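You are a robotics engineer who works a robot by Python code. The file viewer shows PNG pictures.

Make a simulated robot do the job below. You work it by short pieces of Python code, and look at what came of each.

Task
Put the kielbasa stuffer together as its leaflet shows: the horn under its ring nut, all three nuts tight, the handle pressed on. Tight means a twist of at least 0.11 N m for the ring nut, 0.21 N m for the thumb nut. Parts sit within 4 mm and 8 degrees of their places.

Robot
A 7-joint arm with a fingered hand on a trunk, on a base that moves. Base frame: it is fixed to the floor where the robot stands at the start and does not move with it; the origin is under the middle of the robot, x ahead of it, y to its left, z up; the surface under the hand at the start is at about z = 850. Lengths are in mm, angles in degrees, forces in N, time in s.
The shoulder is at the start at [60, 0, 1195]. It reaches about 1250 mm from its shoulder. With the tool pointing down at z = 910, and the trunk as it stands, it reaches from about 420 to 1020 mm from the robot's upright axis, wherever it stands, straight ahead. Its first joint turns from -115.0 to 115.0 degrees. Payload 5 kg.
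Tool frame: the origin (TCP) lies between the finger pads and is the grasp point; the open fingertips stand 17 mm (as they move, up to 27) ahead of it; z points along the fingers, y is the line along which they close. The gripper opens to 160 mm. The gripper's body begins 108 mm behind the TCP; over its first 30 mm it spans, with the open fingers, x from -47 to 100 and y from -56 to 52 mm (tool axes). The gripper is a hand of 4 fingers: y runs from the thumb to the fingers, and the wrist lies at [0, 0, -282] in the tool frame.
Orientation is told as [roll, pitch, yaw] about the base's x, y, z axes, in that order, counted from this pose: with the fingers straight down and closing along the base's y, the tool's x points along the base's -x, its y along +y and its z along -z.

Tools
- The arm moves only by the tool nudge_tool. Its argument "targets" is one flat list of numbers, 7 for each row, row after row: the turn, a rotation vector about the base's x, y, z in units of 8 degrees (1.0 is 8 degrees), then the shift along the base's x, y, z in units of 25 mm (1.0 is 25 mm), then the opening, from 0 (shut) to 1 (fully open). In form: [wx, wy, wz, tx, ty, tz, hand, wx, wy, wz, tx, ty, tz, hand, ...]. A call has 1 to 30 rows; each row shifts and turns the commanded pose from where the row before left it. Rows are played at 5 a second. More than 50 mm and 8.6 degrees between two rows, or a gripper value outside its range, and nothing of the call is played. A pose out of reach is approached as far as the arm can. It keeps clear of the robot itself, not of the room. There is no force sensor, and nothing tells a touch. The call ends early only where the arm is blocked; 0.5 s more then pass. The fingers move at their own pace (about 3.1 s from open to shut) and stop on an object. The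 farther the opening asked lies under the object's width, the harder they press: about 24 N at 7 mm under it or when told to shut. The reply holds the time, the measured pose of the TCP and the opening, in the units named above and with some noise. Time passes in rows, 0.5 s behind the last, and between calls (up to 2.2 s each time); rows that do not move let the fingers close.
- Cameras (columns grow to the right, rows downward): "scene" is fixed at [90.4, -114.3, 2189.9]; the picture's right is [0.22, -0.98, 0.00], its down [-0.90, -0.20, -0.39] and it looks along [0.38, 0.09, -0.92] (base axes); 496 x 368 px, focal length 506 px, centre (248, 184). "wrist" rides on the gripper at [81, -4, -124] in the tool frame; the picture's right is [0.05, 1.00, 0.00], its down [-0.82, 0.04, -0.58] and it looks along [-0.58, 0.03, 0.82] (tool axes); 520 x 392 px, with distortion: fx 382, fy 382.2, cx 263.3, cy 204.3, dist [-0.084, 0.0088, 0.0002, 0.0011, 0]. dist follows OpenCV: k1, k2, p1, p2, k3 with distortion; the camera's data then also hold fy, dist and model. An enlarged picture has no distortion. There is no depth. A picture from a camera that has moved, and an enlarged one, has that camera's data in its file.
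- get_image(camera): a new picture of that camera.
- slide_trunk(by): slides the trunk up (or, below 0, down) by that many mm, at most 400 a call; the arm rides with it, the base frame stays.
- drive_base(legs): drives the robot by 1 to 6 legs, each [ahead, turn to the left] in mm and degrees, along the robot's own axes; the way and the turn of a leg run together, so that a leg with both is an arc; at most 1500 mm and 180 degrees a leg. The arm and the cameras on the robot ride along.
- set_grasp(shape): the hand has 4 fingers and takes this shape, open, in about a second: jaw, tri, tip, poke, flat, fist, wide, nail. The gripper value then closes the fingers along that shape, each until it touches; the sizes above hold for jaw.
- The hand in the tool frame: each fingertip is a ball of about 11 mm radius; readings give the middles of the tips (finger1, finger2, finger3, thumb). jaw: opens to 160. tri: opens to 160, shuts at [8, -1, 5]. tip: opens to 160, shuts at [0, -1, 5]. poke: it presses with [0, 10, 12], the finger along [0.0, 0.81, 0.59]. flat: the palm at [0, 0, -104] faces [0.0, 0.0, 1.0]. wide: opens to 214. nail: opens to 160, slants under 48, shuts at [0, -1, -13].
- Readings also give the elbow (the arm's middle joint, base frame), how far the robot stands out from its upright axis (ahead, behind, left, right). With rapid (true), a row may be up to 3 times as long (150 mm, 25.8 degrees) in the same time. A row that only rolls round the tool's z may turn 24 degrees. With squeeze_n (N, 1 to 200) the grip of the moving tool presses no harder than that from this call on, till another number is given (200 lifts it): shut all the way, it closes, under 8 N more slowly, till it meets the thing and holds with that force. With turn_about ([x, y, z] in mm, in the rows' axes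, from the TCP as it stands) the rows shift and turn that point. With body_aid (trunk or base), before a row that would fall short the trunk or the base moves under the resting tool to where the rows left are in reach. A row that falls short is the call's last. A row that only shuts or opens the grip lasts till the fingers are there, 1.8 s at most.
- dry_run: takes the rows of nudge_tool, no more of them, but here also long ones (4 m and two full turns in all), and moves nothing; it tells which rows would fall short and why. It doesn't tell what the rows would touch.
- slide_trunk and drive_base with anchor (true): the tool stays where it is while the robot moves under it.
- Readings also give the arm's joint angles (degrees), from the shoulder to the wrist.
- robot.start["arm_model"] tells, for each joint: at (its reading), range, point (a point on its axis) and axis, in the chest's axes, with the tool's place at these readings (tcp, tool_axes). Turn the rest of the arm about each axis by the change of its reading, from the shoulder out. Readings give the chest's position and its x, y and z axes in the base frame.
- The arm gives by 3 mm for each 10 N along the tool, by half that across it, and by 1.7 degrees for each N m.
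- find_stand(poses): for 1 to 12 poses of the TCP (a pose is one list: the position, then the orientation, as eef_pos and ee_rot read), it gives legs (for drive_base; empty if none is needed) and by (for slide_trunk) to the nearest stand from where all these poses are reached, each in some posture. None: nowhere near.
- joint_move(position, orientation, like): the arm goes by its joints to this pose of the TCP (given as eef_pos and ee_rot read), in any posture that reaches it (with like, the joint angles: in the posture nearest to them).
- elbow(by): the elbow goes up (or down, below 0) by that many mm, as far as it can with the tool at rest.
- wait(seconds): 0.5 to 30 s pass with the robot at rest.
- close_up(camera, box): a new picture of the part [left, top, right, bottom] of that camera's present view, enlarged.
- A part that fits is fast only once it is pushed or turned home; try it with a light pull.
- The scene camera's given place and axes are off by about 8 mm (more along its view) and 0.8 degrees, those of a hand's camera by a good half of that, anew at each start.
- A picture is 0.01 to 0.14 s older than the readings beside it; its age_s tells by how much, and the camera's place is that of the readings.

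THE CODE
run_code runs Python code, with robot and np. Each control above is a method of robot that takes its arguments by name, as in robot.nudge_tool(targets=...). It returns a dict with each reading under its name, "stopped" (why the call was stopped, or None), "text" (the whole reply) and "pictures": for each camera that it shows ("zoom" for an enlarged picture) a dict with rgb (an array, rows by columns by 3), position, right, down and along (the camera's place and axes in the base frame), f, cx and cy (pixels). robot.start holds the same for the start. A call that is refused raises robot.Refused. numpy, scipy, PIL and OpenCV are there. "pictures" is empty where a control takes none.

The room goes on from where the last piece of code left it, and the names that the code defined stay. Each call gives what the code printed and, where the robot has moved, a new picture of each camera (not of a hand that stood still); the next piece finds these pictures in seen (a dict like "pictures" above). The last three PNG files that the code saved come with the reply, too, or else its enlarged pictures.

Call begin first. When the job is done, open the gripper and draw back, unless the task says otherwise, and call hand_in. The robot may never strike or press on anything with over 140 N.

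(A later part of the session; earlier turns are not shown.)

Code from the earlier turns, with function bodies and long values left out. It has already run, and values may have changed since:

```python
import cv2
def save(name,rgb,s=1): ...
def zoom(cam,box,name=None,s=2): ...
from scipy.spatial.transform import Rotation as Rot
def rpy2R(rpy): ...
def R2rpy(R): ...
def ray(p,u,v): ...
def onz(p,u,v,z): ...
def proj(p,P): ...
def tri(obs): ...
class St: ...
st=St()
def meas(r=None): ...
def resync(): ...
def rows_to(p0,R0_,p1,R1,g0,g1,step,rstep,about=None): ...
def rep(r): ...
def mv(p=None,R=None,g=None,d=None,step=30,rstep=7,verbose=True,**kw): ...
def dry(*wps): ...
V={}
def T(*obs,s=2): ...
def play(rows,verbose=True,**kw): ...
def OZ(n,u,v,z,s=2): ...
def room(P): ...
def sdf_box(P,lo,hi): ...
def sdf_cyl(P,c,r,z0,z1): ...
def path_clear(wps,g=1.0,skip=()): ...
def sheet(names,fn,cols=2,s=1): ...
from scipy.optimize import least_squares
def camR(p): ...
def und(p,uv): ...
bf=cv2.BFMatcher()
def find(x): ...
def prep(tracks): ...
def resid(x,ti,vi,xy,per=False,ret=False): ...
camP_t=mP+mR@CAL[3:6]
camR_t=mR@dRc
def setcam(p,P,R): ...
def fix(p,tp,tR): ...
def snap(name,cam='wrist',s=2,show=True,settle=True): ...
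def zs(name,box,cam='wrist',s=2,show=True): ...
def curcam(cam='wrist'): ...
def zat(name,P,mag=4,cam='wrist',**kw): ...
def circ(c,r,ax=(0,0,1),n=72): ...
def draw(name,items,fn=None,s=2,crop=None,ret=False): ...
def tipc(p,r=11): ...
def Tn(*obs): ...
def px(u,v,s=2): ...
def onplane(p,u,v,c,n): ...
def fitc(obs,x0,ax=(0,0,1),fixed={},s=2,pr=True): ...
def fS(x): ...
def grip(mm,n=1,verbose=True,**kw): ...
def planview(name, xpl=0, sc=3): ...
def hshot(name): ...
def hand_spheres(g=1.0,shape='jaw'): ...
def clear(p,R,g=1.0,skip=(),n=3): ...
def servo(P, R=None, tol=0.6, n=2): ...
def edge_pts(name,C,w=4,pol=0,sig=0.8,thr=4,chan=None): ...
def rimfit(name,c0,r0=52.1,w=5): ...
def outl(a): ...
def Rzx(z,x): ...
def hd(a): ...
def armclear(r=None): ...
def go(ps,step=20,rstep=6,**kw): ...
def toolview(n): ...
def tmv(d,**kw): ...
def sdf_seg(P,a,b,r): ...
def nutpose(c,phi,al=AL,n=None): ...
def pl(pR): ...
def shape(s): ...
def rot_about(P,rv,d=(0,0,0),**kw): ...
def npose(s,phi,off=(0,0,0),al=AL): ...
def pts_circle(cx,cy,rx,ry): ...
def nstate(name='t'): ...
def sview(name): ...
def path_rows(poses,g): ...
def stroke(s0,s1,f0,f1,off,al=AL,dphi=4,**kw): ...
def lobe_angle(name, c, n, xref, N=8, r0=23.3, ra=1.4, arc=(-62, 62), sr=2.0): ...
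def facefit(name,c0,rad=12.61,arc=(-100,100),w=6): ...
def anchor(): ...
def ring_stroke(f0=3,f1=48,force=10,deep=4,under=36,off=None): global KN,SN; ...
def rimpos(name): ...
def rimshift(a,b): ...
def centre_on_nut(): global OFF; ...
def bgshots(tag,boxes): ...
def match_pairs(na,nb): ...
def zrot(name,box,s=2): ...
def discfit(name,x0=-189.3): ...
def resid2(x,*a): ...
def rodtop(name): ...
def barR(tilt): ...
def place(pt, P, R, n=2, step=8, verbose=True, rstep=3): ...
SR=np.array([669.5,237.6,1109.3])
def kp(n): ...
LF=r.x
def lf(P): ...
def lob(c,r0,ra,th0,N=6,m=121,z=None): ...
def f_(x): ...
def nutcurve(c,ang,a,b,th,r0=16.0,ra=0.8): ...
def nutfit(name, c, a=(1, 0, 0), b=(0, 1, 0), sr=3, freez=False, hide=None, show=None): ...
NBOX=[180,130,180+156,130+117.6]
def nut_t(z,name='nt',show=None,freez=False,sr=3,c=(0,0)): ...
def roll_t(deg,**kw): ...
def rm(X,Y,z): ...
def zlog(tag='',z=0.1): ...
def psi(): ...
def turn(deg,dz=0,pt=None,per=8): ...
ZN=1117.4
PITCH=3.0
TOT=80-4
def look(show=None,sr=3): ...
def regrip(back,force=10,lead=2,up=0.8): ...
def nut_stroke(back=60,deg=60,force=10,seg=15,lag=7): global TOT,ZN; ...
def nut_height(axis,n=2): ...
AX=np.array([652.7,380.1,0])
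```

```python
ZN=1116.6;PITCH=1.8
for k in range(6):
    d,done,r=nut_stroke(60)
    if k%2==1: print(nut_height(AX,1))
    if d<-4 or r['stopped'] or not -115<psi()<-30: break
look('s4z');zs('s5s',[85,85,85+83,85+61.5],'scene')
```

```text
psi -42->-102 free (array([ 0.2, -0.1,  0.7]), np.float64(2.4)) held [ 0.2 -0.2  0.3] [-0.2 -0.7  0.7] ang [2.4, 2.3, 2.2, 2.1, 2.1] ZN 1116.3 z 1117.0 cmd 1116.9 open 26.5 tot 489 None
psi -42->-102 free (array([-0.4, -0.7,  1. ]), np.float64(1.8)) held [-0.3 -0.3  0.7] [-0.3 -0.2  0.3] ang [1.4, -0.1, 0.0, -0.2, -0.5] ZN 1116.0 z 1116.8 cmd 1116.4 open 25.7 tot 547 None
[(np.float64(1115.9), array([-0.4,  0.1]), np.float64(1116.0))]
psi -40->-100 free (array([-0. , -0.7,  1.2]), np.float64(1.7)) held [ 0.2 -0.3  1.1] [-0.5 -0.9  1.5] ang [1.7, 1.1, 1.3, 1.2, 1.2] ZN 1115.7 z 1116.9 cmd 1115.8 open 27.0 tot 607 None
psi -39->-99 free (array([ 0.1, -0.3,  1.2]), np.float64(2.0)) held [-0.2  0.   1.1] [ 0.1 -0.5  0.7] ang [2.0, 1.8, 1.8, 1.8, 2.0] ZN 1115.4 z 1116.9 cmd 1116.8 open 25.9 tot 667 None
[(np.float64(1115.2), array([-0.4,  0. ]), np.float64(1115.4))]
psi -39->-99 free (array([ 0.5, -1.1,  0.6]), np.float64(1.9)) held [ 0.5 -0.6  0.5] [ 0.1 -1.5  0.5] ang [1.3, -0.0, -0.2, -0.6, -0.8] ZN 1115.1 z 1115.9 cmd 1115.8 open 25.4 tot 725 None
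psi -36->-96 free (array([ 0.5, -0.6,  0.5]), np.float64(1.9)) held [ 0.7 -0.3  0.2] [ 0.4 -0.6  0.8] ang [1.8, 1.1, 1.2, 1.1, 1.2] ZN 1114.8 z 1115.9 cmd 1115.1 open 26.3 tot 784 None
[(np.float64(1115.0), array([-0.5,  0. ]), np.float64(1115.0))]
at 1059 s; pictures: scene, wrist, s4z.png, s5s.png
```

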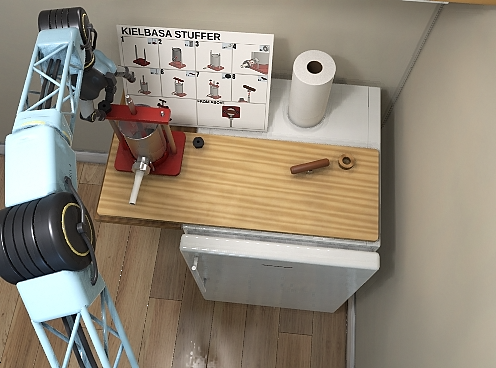

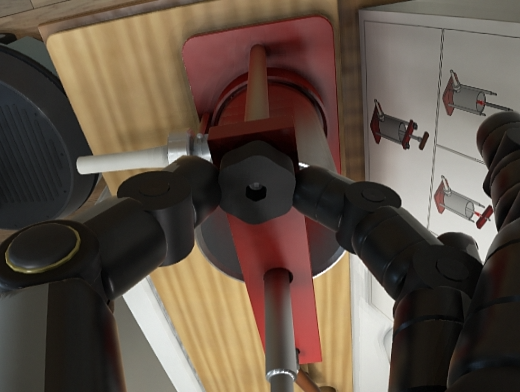

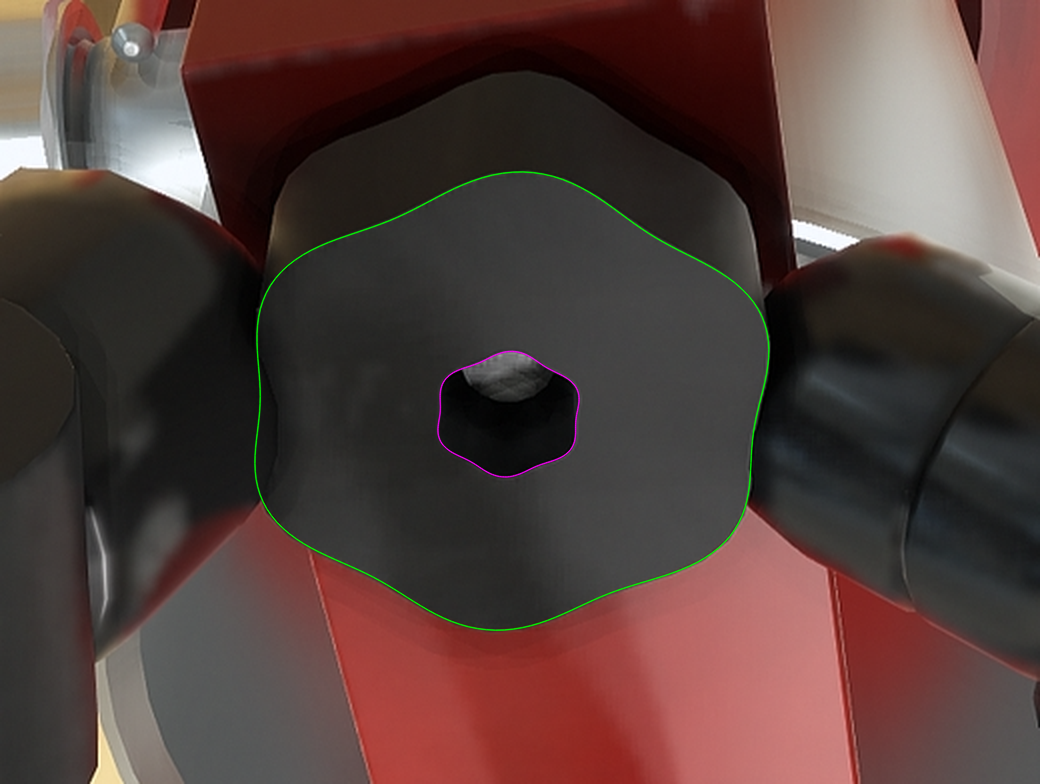

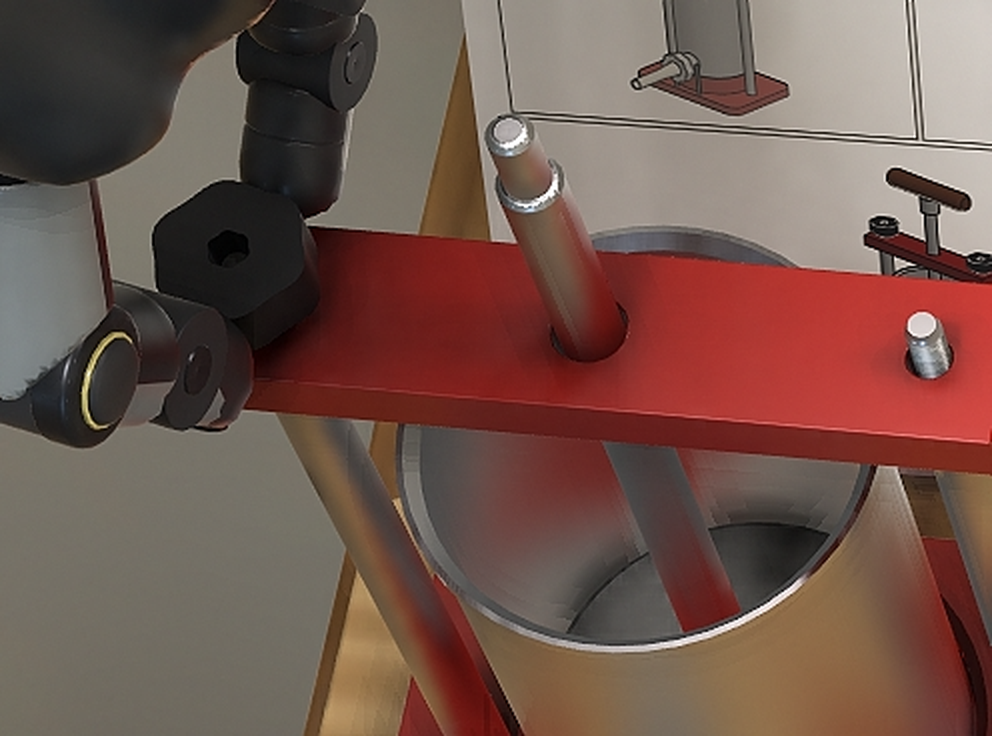

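```python
ZN=1115.0;PITCH=1.5
for k in range(6):
    d,done,r=nut_stroke(60,deg=64,seg=8 if k>=1 else 16,lag=5)
    if k%2==1: print(nut_height(AX,1))
    if d<-4 or r['stopped'] or not -115<psi()<-30: break
look('s4z');zs('s6s',[85,85,85+83,85+61.5],'scene')
```

```text
psi -35->-99 free (array([ 0.1, -1.4,  0.7]), np.float64(2.1)) held [ 0.2 -1.2  0.3] [-0.  -1.5  1.1] ang [2.2, 2.0, 1.9, 1.8, 1.9] ZN 1114.7 z 1115.9 cmd 1115.6 open 25.9 tot 848 None
psi -39->-103 free (array([-0.3, -0.5,  0.8]), np.float64(2.0)) held [-0.2 -0.5  0.5] [-0.5 -0.9  0.8] ang [1.7, 0.0, -0.1, -0.4, -0.3, -0.5, -0.6, -0.9, -1.0] ZN 1114.5 z 1115.3 cmd 1115.1 open 25.8 tot 909 None
[(np.float64(1114.8), array([-1.4,  0.3]), np.float64(1114.3))]
psi -40->-104 free (array([ 0.6, -1. , -0.1]), np.float64(1.9)) held [ 0.6 -0.5  0.1] [-0.2 -1.3  0.8] ang [1.9, 1.3, 1.6, 1.6, 1.6, 1.6, 1.9, 1.6, 1.7] ZN 1114.2 z 1114.7 cmd 1115.7 open 26.3 tot 973 None
psi -43->-107 free (array([-0.5, -0.6,  1.1]), np.float64(1.7)) held [-0.2 -0.7  0.3] [-1.  -0.8  1.4] ang [1.9, 1.8, 1.8, 1.6, 1.6, 1.7, 1.6, 1.6, 1.6] ZN 1113.9 z 1115.1 cmd 1115.4 open 25.3 tot 1036 None
[(np.float64(1112.6), array([-0.4,  0.1]), np.float64(1113.9))]
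psi -47->-111 free (array([-0.6, -0.8,  0.7]), np.float64(2.4)) held [-0.6 -0.9  0.6] [-0.5 -1.4  0.6] ang [2.0, 0.6, 0.2, 0.1, -0.3, -0.7, -0.9, -1.0, -1.2] ZN 1113.7 z 1114.2 cmd 1113.9 open 24.8 tot 1097 None
psi -48->-112 free (array([-0.2, -1.5,  0.1]), np.float64(2.0)) held [-0.  -1.2 -0.2] [-0.4 -1.6  0.9] ang [1.9, 1.4, 1.3, 1.4, 1.3, 1.1, 1.3, 1.0, 0.7] ZN 1113.4 z 1114.2 cmd 1113.9 open 27.2 tot 1160 None
[(np.float64(1114.0), array([-0.5,  0.2]), np.float64(1114.1))]
at 1153 s; pictures: scene, wrist, s4z.png, s6s.png
```

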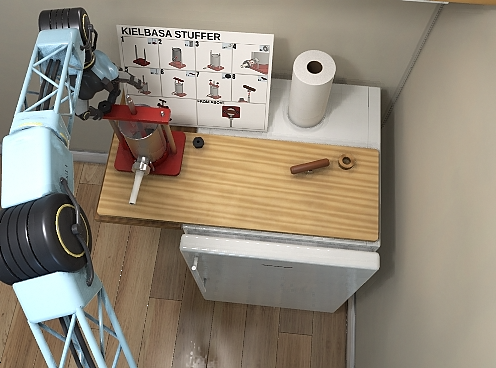

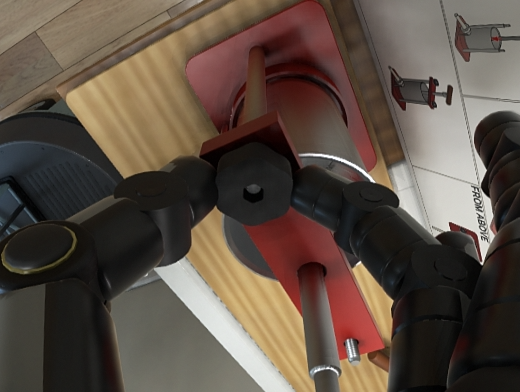

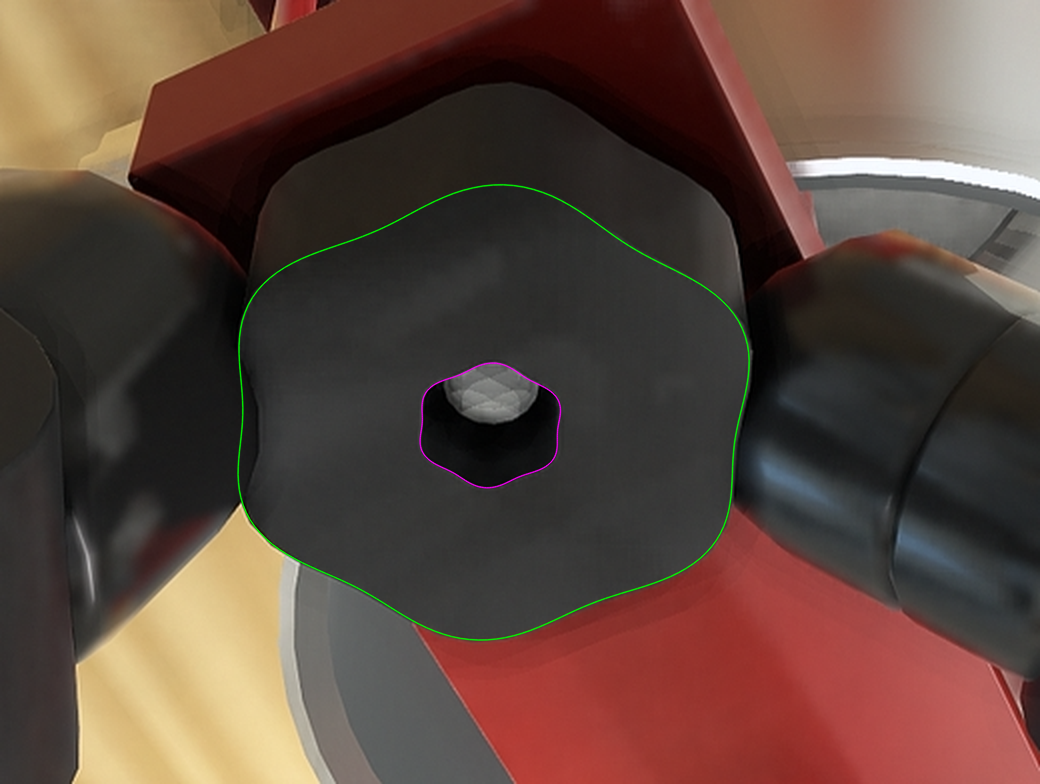

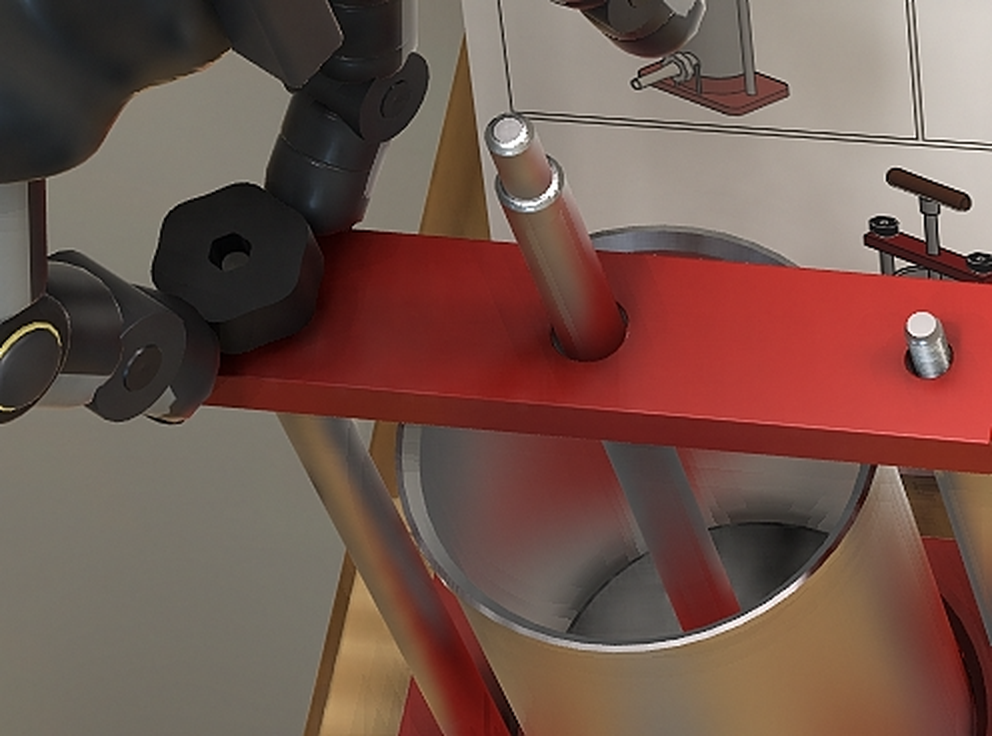

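```python
ZN=1113.8;PITCH=1.25
for k in range(6):
    d,done,r=nut_stroke(60,deg=56,seg=8,lag=5)
    if k%2==1: print(nut_height(AX,1))
    if d<-4.5 or r['stopped'] or not -115<psi()<-30: break
look('s4z');zs('s7s',[85,85,85+83,85+61.5],'scene')
```

```text
psi -51->-107 free (array([ 1. , -1.1,  0.7]), np.float64(2.0)) held [ 0.9 -0.6  0.6] [ 0.7 -0.5  0.8] ang [2.0, 1.7, 1.6, 1.8, 1.8, 1.8, 1.8, 1.5] ZN 1113.6 z 1115.1 cmd 1114.6 open 25.7 tot 1216 None
psi -47->-103 free (array([-0.5, -0.5,  0.5]), np.float64(2.3)) held [-0.5 -0.1  0.2] [-0.6 -0.6  0.7] ang [1.8, 0.3, 0.0, -0.1, -0.2, -0.3, -0.8, -0.9] ZN 1113.4 z 1114.4 cmd 1112.9 open 26.3 tot 1269 None
[(np.float64(1112.3), array([-0.5,  0.1]), np.float64(1113.8))]
psi -40->-96 free (array([ 0.4, -0.9,  1. ]), np.float64(2.3)) held [ 0.6 -0.6  0.6] [ 0.6 -0.8  0.9] ang [2.2, 1.6, 1.5, 1.5, 1.6, 1.6, 1.7, 1.5] ZN 1113.2 z 1113.8 cmd 1113.7 open 27.5 tot 1324 None
psi -36->-92 free (array([-0.2, -0.5,  0.4]), np.float64(1.6)) held [-0.1 -0.6  0.7] [-0.2 -1.   0.9] ang [2.2, 1.9, 1.8, 1.9, 1.9, 2.1, 2.0, 1.9] ZN 1113.0 z 1114.4 cmd 1114.0 open 26.8 tot 1380 None
[(np.float64(1114.0), array([0.1, 0. ]), np.float64(1113.4))]
psi -32->-88 free (array([ 0.4, -0.2,  0.8]), np.float64(2.0)) held [ 0.4 -0.2  0.5] [-0.3 -0.3  0.9] ang [1.7, 0.1, 0.0, 0.0, 0.0, -0.2, -0.6, -0.8] ZN 1112.8 z 1113.9 cmd 1113.6 open 26.2 tot 1433 None
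psi -25->-49 free (array([-0.4, -0.9,  1.5]), np.float64(2.2)) held [-0.4 -0.8  1.6] [ 1.7 -1.1  0.9] ang [2.1, 0.1, -1.8, -8.1] ZN 1112.7 z 1114.4 cmd 1113.2 open 26.4 tot 1447 None
[(np.float64(1112.4), array([0.7, 0.6]), np.float64(1113.0))]
at 1238 s; pictures: scene, wrist, s4z.png, s7s.png
```

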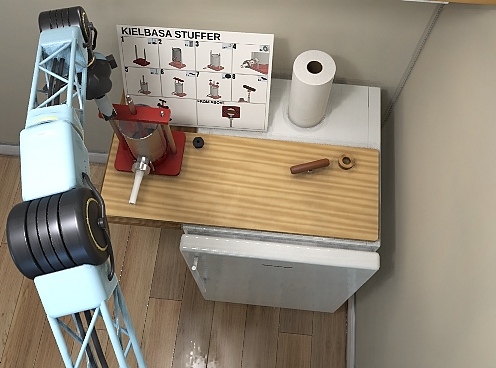

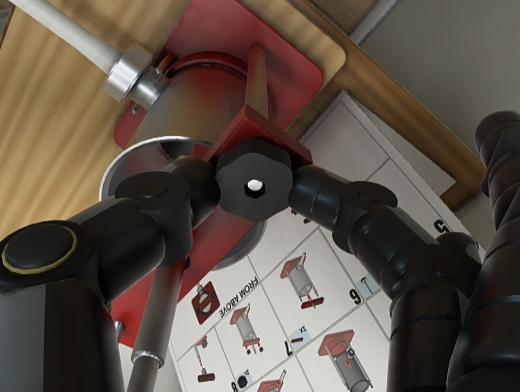

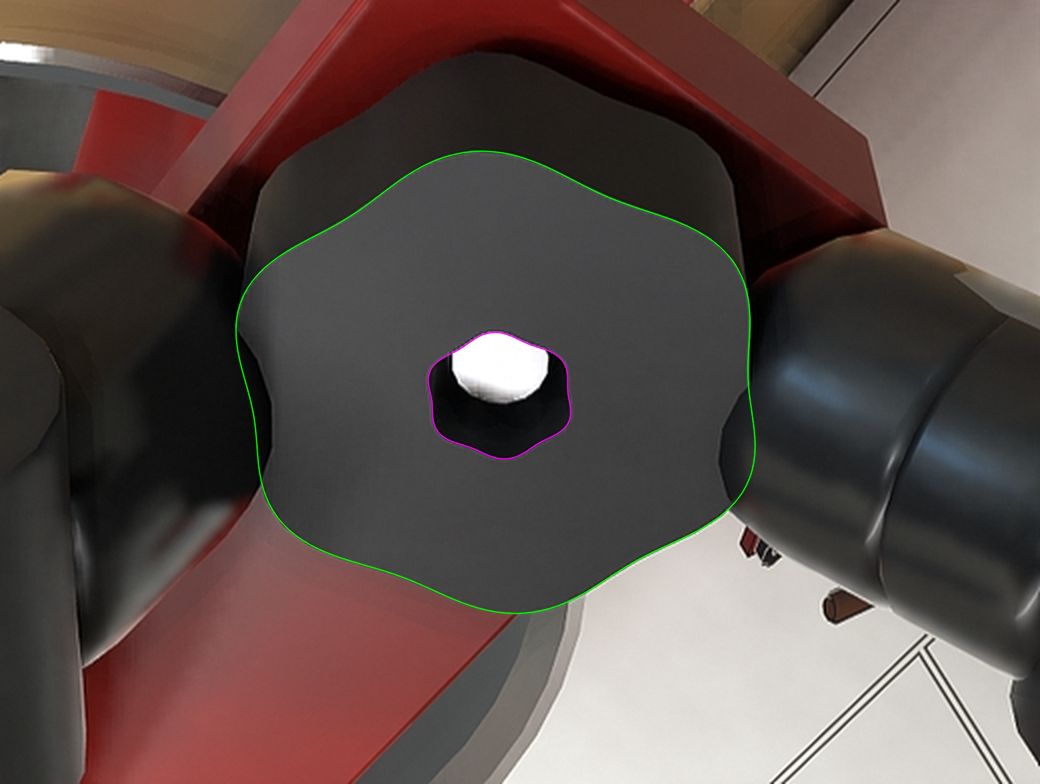

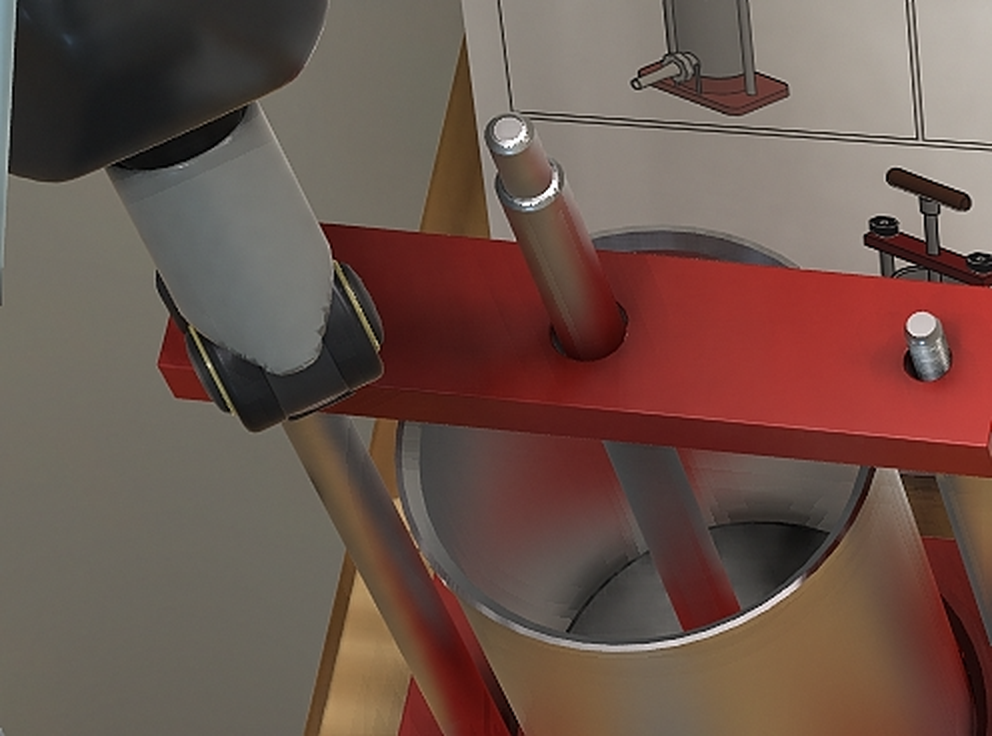

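```python
def leaf_hit(o,d):
    q=room(o)[0];e=room(d)[0]
    t=(LF[0]+LF[1]*(q[2]-900)+LF[2]*(q[1]-100)-q[0])/(e[0]-LF[1]*e[2]-LF[2]*e[1]);h=q+t*e
    return (o+t*d) if (t>0 and 860<h[2]<1130 and -110<h[1]<335) else None
def bg(tag,boxes):
    st.last=robot.wait(seconds=0.7)
    for i,bx in enumerate(boxes): zs('%s%d'%(tag,i),bx,show=False)
    return ['%s%d'%(tag,i) for i in range(len(boxes))],meas()
def springback(A_,B_,pr=True):
    (na,(tp,tR)),(nb,_)=A_,B_;sf=cv2.SIFT_create(contrastThreshold=0.02,enable_precise_upscale=True);P=[];D=[]
    for a,b in zip(na,nb):
        ga,gb=[cv2.cvtColor(V[x]['rgb'].astype('uint8'),cv2.COLOR_RGB2GRAY) for x in (a,b)]
        ka,da=sf.detectAndCompute(ga,None);kb,db=sf.detectAndCompute(gb,None)
        if da is None or db is None or len(kb)<2: continue
        ta,tb=toolview(a),toolview(b)
        for m in bf.knnMatch(da,db,k=2):
            if m[0].distance<0.6*m[1].distance:
                pa,pb=np.array(ka[m[0].queryIdx].pt),np.array(kb[m[0].trainIdx].pt)
                if np.linalg.norm(pa-pb)>60 or ga[int(pa[1]),int(pa[0])]<0: continue
                x,y=int(pa[0]),int(pa[1])
                if np.percentile(ga[max(y-25,0):y+25,max(x-25,0):x+25],80)<120: continue
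                o,d=ray(V[ta],*pa);h=leaf_hit(tp+tR@o,tR@d)
                if h is not None: P.append(tR.T@(h-tp));D.append(ray(V[tb],*pb)[1])
    P=np.array(P);D=np.array(D);D/=np.linalg.norm(D,axis=1)[:,None]
    def f(x,i=slice(None)):
        q=Rot.from_rotvec(x[:3],degrees=True).inv().apply(P[i]-x[3:])-camP_t;q/=np.linalg.norm(q,axis=1)[:,None];return ((q-D[i])*1500).ravel()
    r=least_squares(f,np.zeros(6),loss='soft_l1',f_scale=0.5);r=least_squares(f,r.x,loss='cauchy',f_scale=0.4)
    bs=[least_squares(f,r.x,loss='cauchy',f_scale=0.4,args=(np.random.randint(0,len(P),len(P)),)).x[2] for _ in range(12)]
    if pr: print('n',len(P),'rot(tool)',np.round(r.x[:3],3),'shift',np.round(r.x[3:],2),'res %.2f'%np.median(np.abs(r.fun)),'twist %.3f +- %.3f N m'%(r.x[2]/1.7,np.std(bs)/1.7))
    return r.x
BGL=[[300,75,430,173],[380,90,510,188],[190,250,320,348],[280,250,410,348],[190,294,320,392],[290,294,420,392]]
A_=bg('la',BGL);grip(42,3);B_=bg('lb',BGL);springback(A_,B_)
c,a,s=look();print(c,a,psi());sheet(A_[0],'bg.png',3)
```

```text
open 42.7 [[30.9, 124.6, -13.7], [-0.3, 31.4, 5.5], [-29.9, 124.6, -14.7], [0.1, -34.2, 3.9]]
n 502 rot(tool) [-0.07  0.06  0.06] shift [1.17 0.94 0.26] res 0.05 twist 0.037 +- 0.001 N m
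[ 0.17 -2.    1.24] -7.625678053394886 -49.029051693812804
at 1241 s; pictures: scene, wrist, bg.png
```

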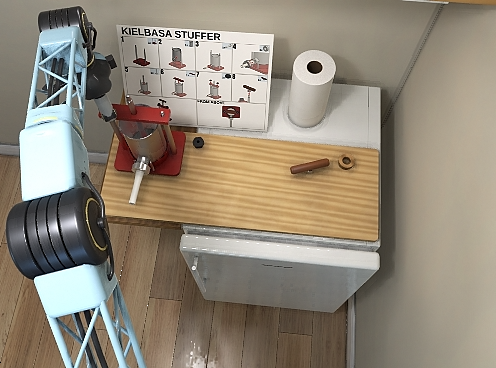

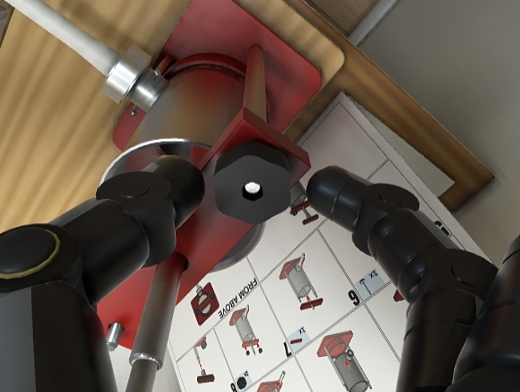

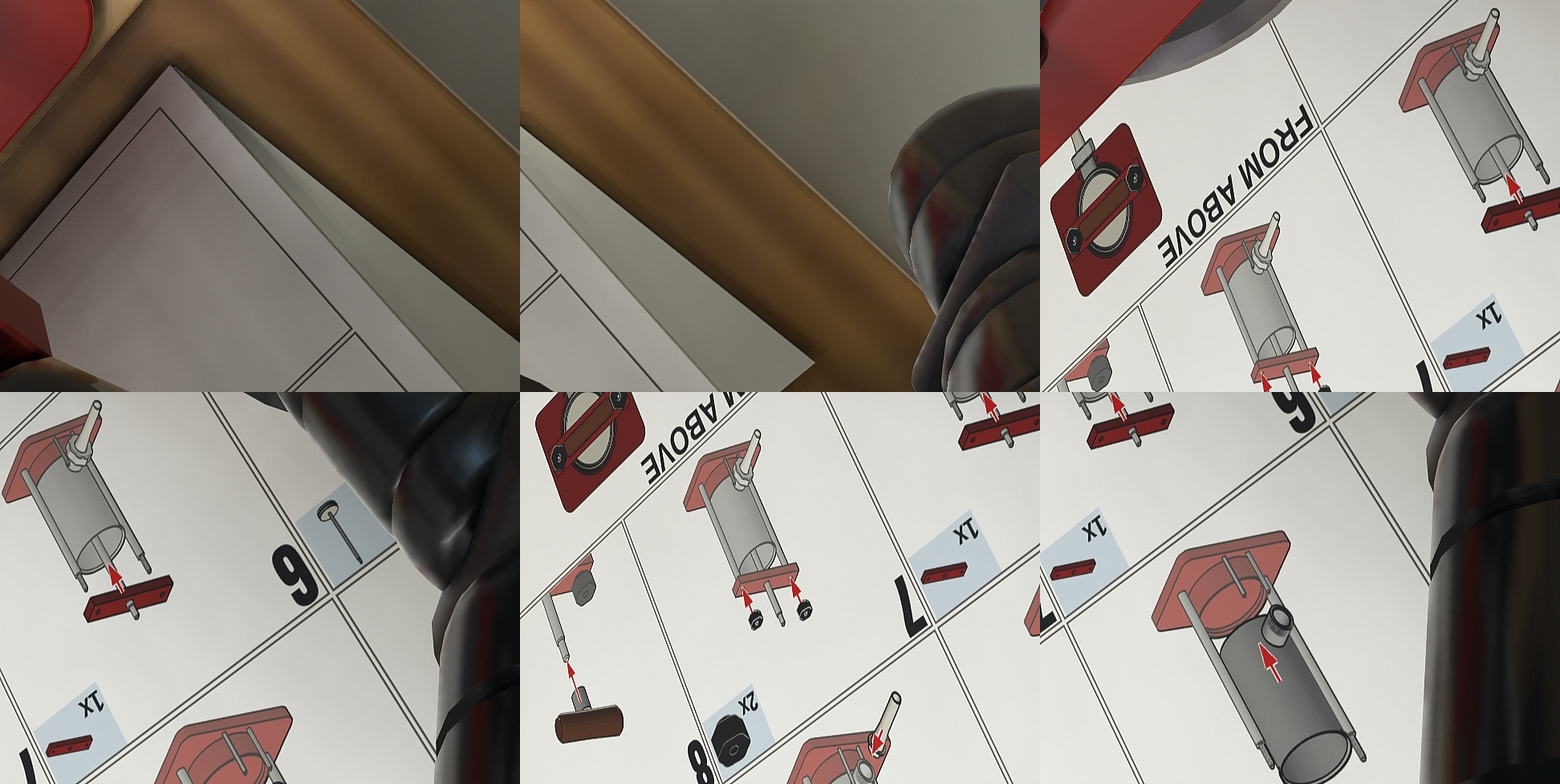

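```python
BGL=[[190,250,320,348],[280,250,410,348],[190,294,320,392]]
def bg(tag,boxes,wait=True):
    if wait: st.last=robot.wait(seconds=0.7)
    for i,bx in enumerate(boxes): zs('%s%d'%(tag,i),bx,show=False)
    return ['%s%d'%(tag,i) for i in range(len(boxes))],meas()
def nutworld():
    c,a,s=look();tp,tR=meas();Rc=camR(V['nt'])@camR_t.T
    y=R2rpy(Rc)[2];return c,a,y-a,y
def tighten(back,steps=6,per=4,force=24,lead=3,lagstop=-20,boxes=None,cmd=21):
    boxes=boxes or BGL
    free,c,a=regrip(back,10,lead=lead)
    grip(cmd,3,verbose=False,squeeze_n=force)
    c,a,w0,y=nutworld();print('free',free,'held',np.round(c,1),'%.1f world %.1f'%(a,w0),st.last['opening'],st.last['fingertips'])
    pt=np.array([c[0],c[1],0])
    for j in range(steps):
        r=turn(-per,pt=pt,per=2);c,a,w,y=nutworld()
        print('psi %.1f yawlag %.2f'%(psi(),y-psi()),'c',np.round(c,1),'ang %.1f nut turned %.1f'%(a,w0-w),st.last['opening'],r['stopped'])
        if a<lagstop or r['stopped'] or abs(c[0])>4.5: break
    A_=bg('la',boxes,False);look('tz');print(st.last['fingertips'])
    grip(42,3,verbose=False);B_=bg('lb',boxes);x=springback(A_,B_)
    c,a,w,y=nutworld();print('released: nut turned %.1f'%(w0-w),'world %.1f'%w);return x,w
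ZN=1112.9
x,w=tighten(8,steps=5)
```

```text
free (array([ 0.1, -0.3,  0.7]), np.float64(3.2)) held [ 0.6 -0.1  0. ] 3.5 world -42.0 27.6 [[29.2, 95.7, 4.2], [-0.9, 23.2, 7.0], [-29.9, 95.7, 4.0], [-0.1, -25.3, 4.3]]
psi -42.2 yawlag 0.31 c [ 0.9 -0.2 -0.3] ang 2.6 nut turned 2.5 27.6 None
psi -46.2 yawlag 0.02 c [ 0.8 -0.2 -0.1] ang 2.2 nut turned 6.4 27.3 None
psi -50.2 yawlag 0.13 c [ 0.7 -0.3 -0.1] ang 2.7 nut turned 10.8 27.3 None
psi -54.2 yawlag 0.15 c [ 0.6 -0.3 -0.1] ang 3.0 nut turned 15.1 27.3 None
psi -58.2 yawlag 0.07 c [ 0.9 -0.4 -0.6] ang 2.4 nut turned 18.6 27.5 None
[[29.6, 93.9, 4.7], [-0.9, 23.2, 7.0], [-29.9, 94.0, 4.4], [-0.1, -25.3, 4.3]]
n 371 rot(tool) [-0.    0.09  0.21] shift [ 1.29  1.08 -0.4 ] res 0.05 twist 0.124 +- 0.003 N m
released: nut turned 18.0 world -60.0
at 1254 s; pictures: scene, wrist, tz.png
```

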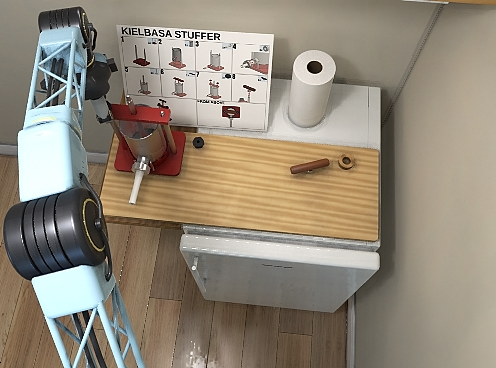

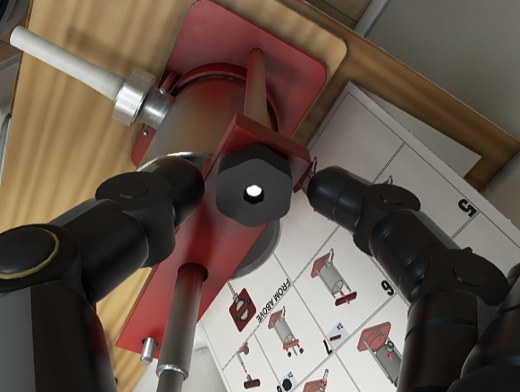

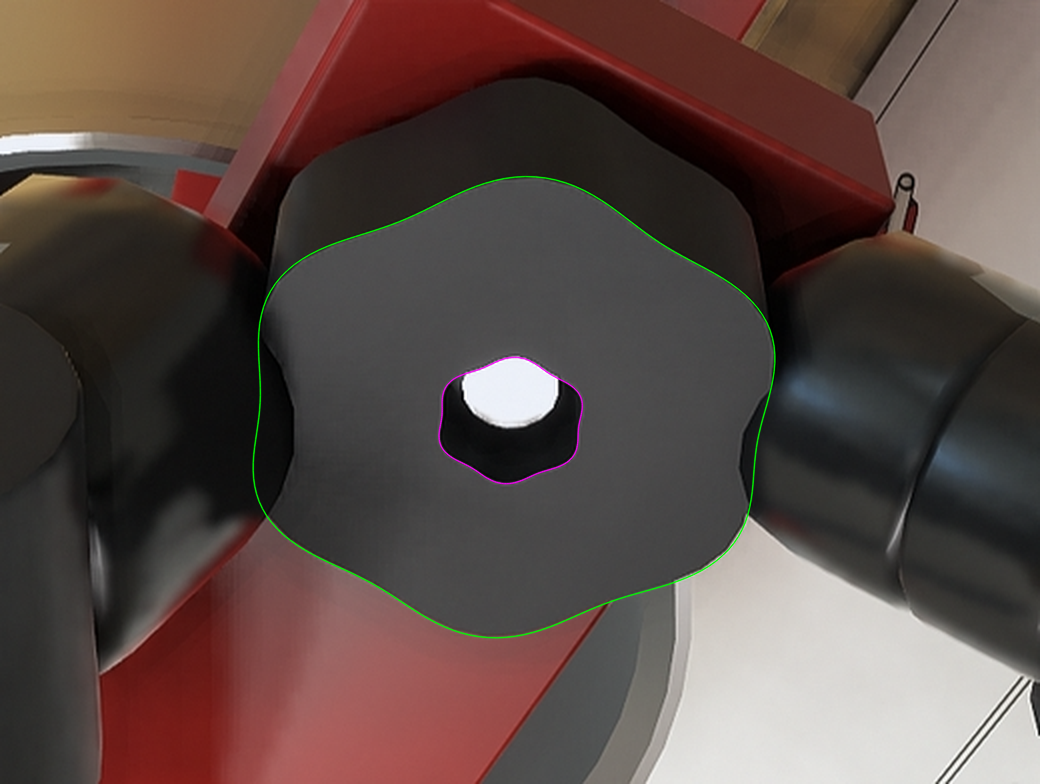

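```python
BGL=[[240,250,370,348],[280,294,410,392],[340,70,470,168],[330,20,460,118]]
x,w=tighten(0,steps=6,lagstop=-12)
sheet(['la0','la1','la2','la3'],'bg.png',2)
```

```text
Traceback (most recent call last):
  File "code160", line 2, in <module>
    x,w=tighten(0,steps=6,lagstop=-12)
        ~~~~~~~^^^^^^^^^^^^^^^^^^^^^^^
  File "code159", line 11, in tighten
    free,c,a=regrip(back,10,lead=lead)
             ~~~~~~^^^^^^^^^^^^^^^^^^^
  File "code152", line 8, in regrip
    if r['stopped']: raise Exception('stopped')
       ~^^^^^^^^^^^
TypeError: 'NoneType' object is not subscriptable
at 1255 s; pictures: scene, wrist
```

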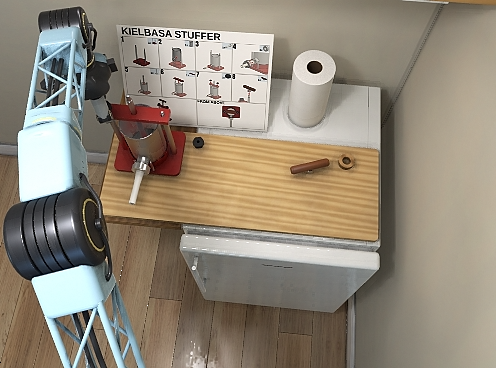

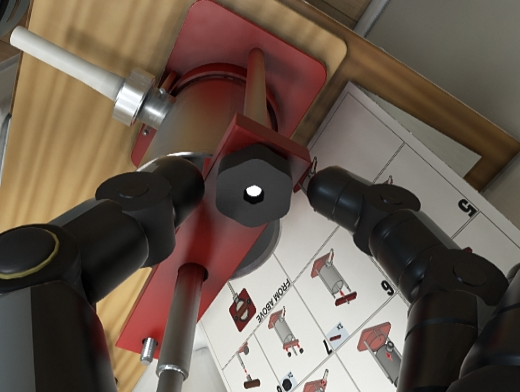

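```python
x,w=tighten(1,steps=6,lagstop=-12)
sheet(['la0','la1','la2','la3'],'bg.png',2)
```

```text
free (array([-0.2, -0.6,  0.9]), np.float64(3.1)) held [-0.1 -0.6  0.7] 3.3 world -60.1 28.0 [[29.9, 94.4, 3.6], [0.1, 22.8, 6.6], [-29.8, 95.7, 4.4], [-0.2, -26.3, 3.1]]
psi -61.0 yawlag 0.33 c [-0.2 -0.5  0.9] ang 2.0 nut turned 2.7 28.1 None
psi -65.0 yawlag 0.16 c [-0.4 -0.6  1.1] ang 1.7 nut turned 6.5 28.1 None
psi -69.0 yawlag 0.42 c [-0.  -0.6  0.7] ang 1.4 nut turned 9.9 28.1 None
psi -73.0 yawlag 0.14 c [ 0.1 -0.5  0.5] ang 1.0 nut turned 13.8 28.1 None
psi -77.0 yawlag 0.41 c [-0.1 -0.5  0.8] ang 0.5 nut turned 17.1 28.1 None
psi -81.0 yawlag 0.27 c [-0.3 -0.4  1.1] ang -0.2 nut turned 20.5 28.1 None
[[29.9, 94.4, 3.6], [0.1, 22.8, 6.6], [-29.9, 94.2, 5.1], [-0.2, -26.3, 3.1]]
n 173 rot(tool) [0.03 0.04 0.22] shift [ 1.37  0.13 -0.83] res 0.05 twist 0.129 +- 0.003 N m
released: nut turned 19.9 world -80.0
at 1268 s; pictures: scene, wrist, tz.png, bg.png
```

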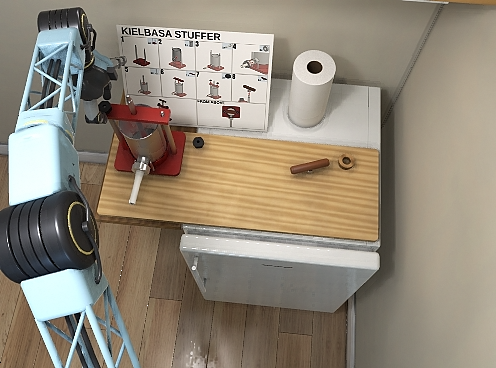

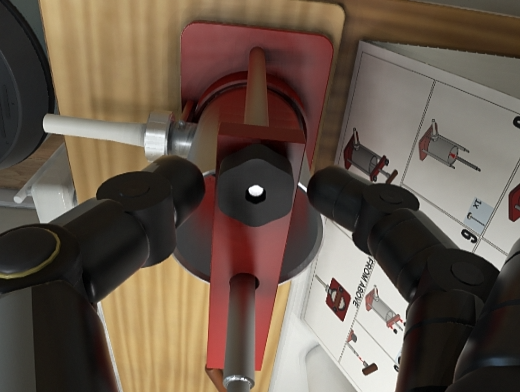

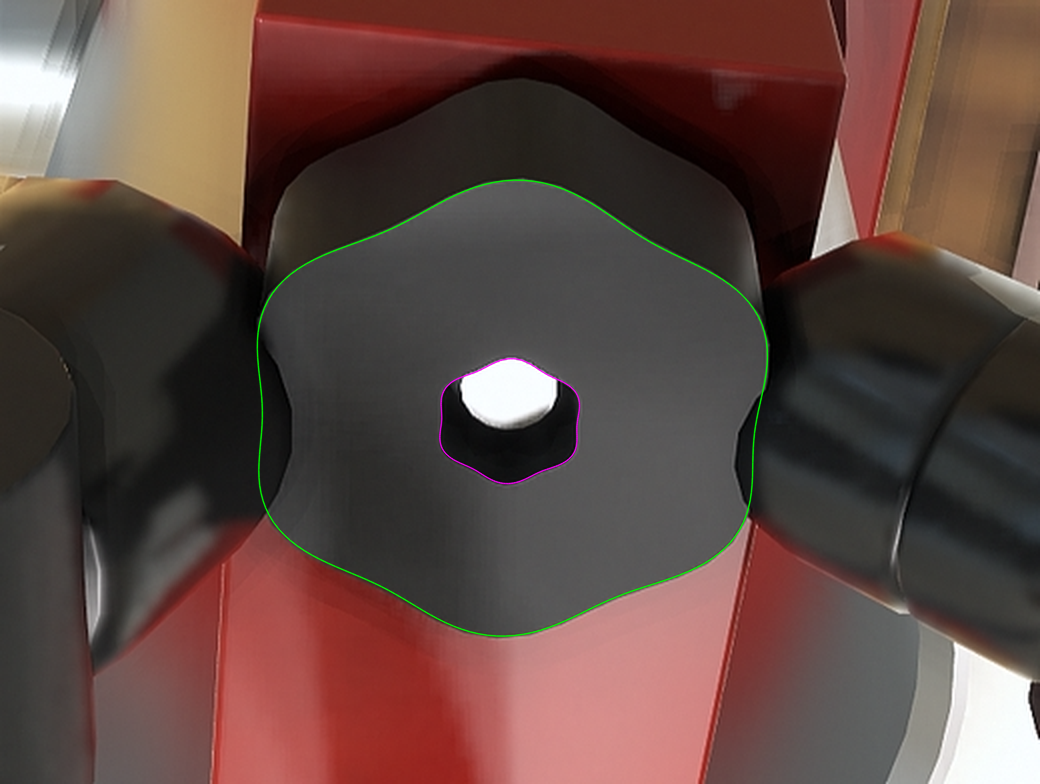

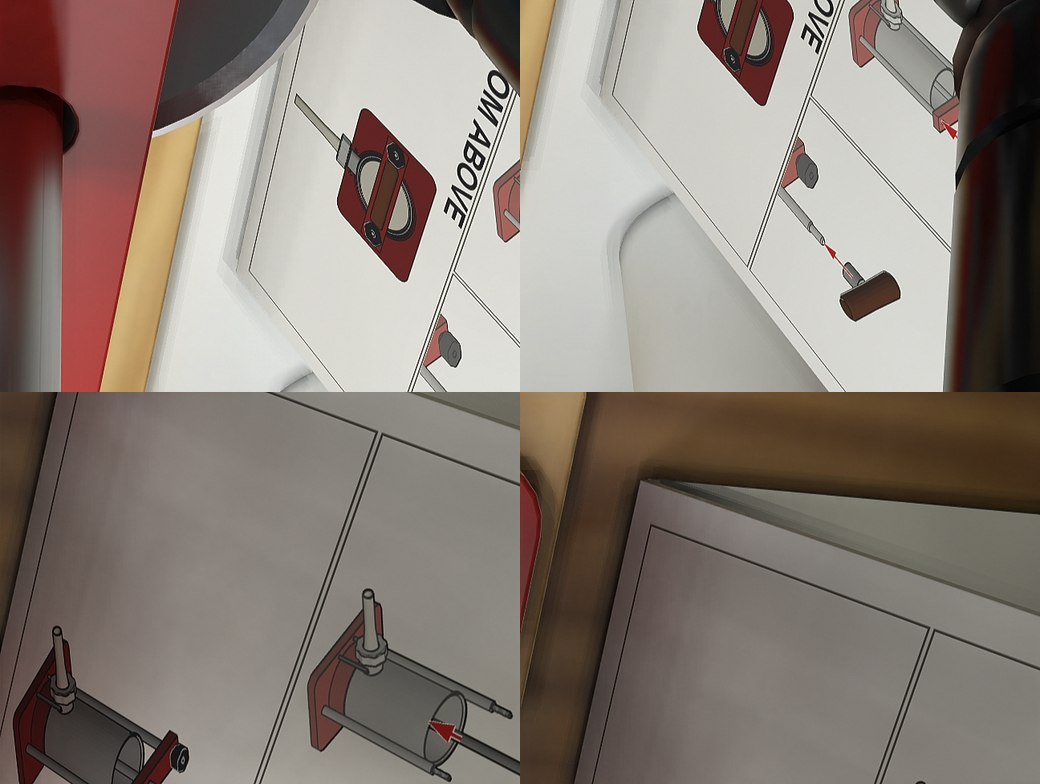

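```python
zs('s8s',[85,85,85+83,85+61.5],'scene')
BGL=[[190,250,320,348],[260,250,390,348],[190,294,320,392],[280,294,410,392]]
if True:
    # next hollow is 60 deg back; start there only if the thumb stays clear of the rod
    print(clear(st.p,[0,0,-19],0.27,skip=('postL','bar')))
BGL=[[270,250,400,348],[280,294,410,392],[340,70,470,168],[390,60,520,158]]
x,w=tighten(3,steps=7,lagstop=-12,boxes=[[340,60,470,158],[390,60,520,158],[390,130,520,228],[350,0,480,98]])
sheet(['la0','la1','la2','la3'],'bg.png',2)
```

```text
[(5, 'rod', 23), (41, 'shelf', 0), (43, 'barrel', 21)]
free (array([-0.3, -0.6,  1.4]), np.float64(2.9)) held [-0.4 -0.8  1.2] 3.0 world -80.0 27.3 [[29.8, 95.1, 4.9], [0.6, 22.6, 6.8], [-29.4, 96.0, 4.1], [0.5, -26.6, 3.2]]
psi -80.9 yawlag 0.48 c [-0.2 -0.7  1. ] ang 0.3 nut turned 0.7 27.5 None
psi -84.9 yawlag 0.40 c [-0.2 -0.5  1.3] ang -1.7 nut turned 2.7 27.5 None
psi -88.9 yawlag 0.31 c [ 0.5 -0.3  1.3] ang -4.3 nut turned 4.3 27.4 None
psi -92.9 yawlag 0.06 c [ 2.  -0.5 -0.3] ang -8.6 nut turned 4.2 27.3 None
psi -96.9 yawlag 0.21 c [ 2.4 -0.7 -0.4] ang -11.3 nut turned 5.3 27.4 None
psi -100.9 yawlag 0.06 c [ 0.7 -0.6  0.3] ang -15.1 nut turned 5.7 27.4 None
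[[30.0, 94.4, 3.8], [0.5, 22.0, 6.2], [-29.7, 95.9, 4.7], [0.2, -24.9, 3.2]]
n 179 rot(tool) [ 0.06 -0.01  0.24] shift [ 0.73 -0.32 -0.79] res 0.04 twist 0.144 +- 0.002 N m
released: nut turned 5.0 world -85.0
at 1283 s; pictures: scene, wrist, s8s.png, tz.png, bg.png
```

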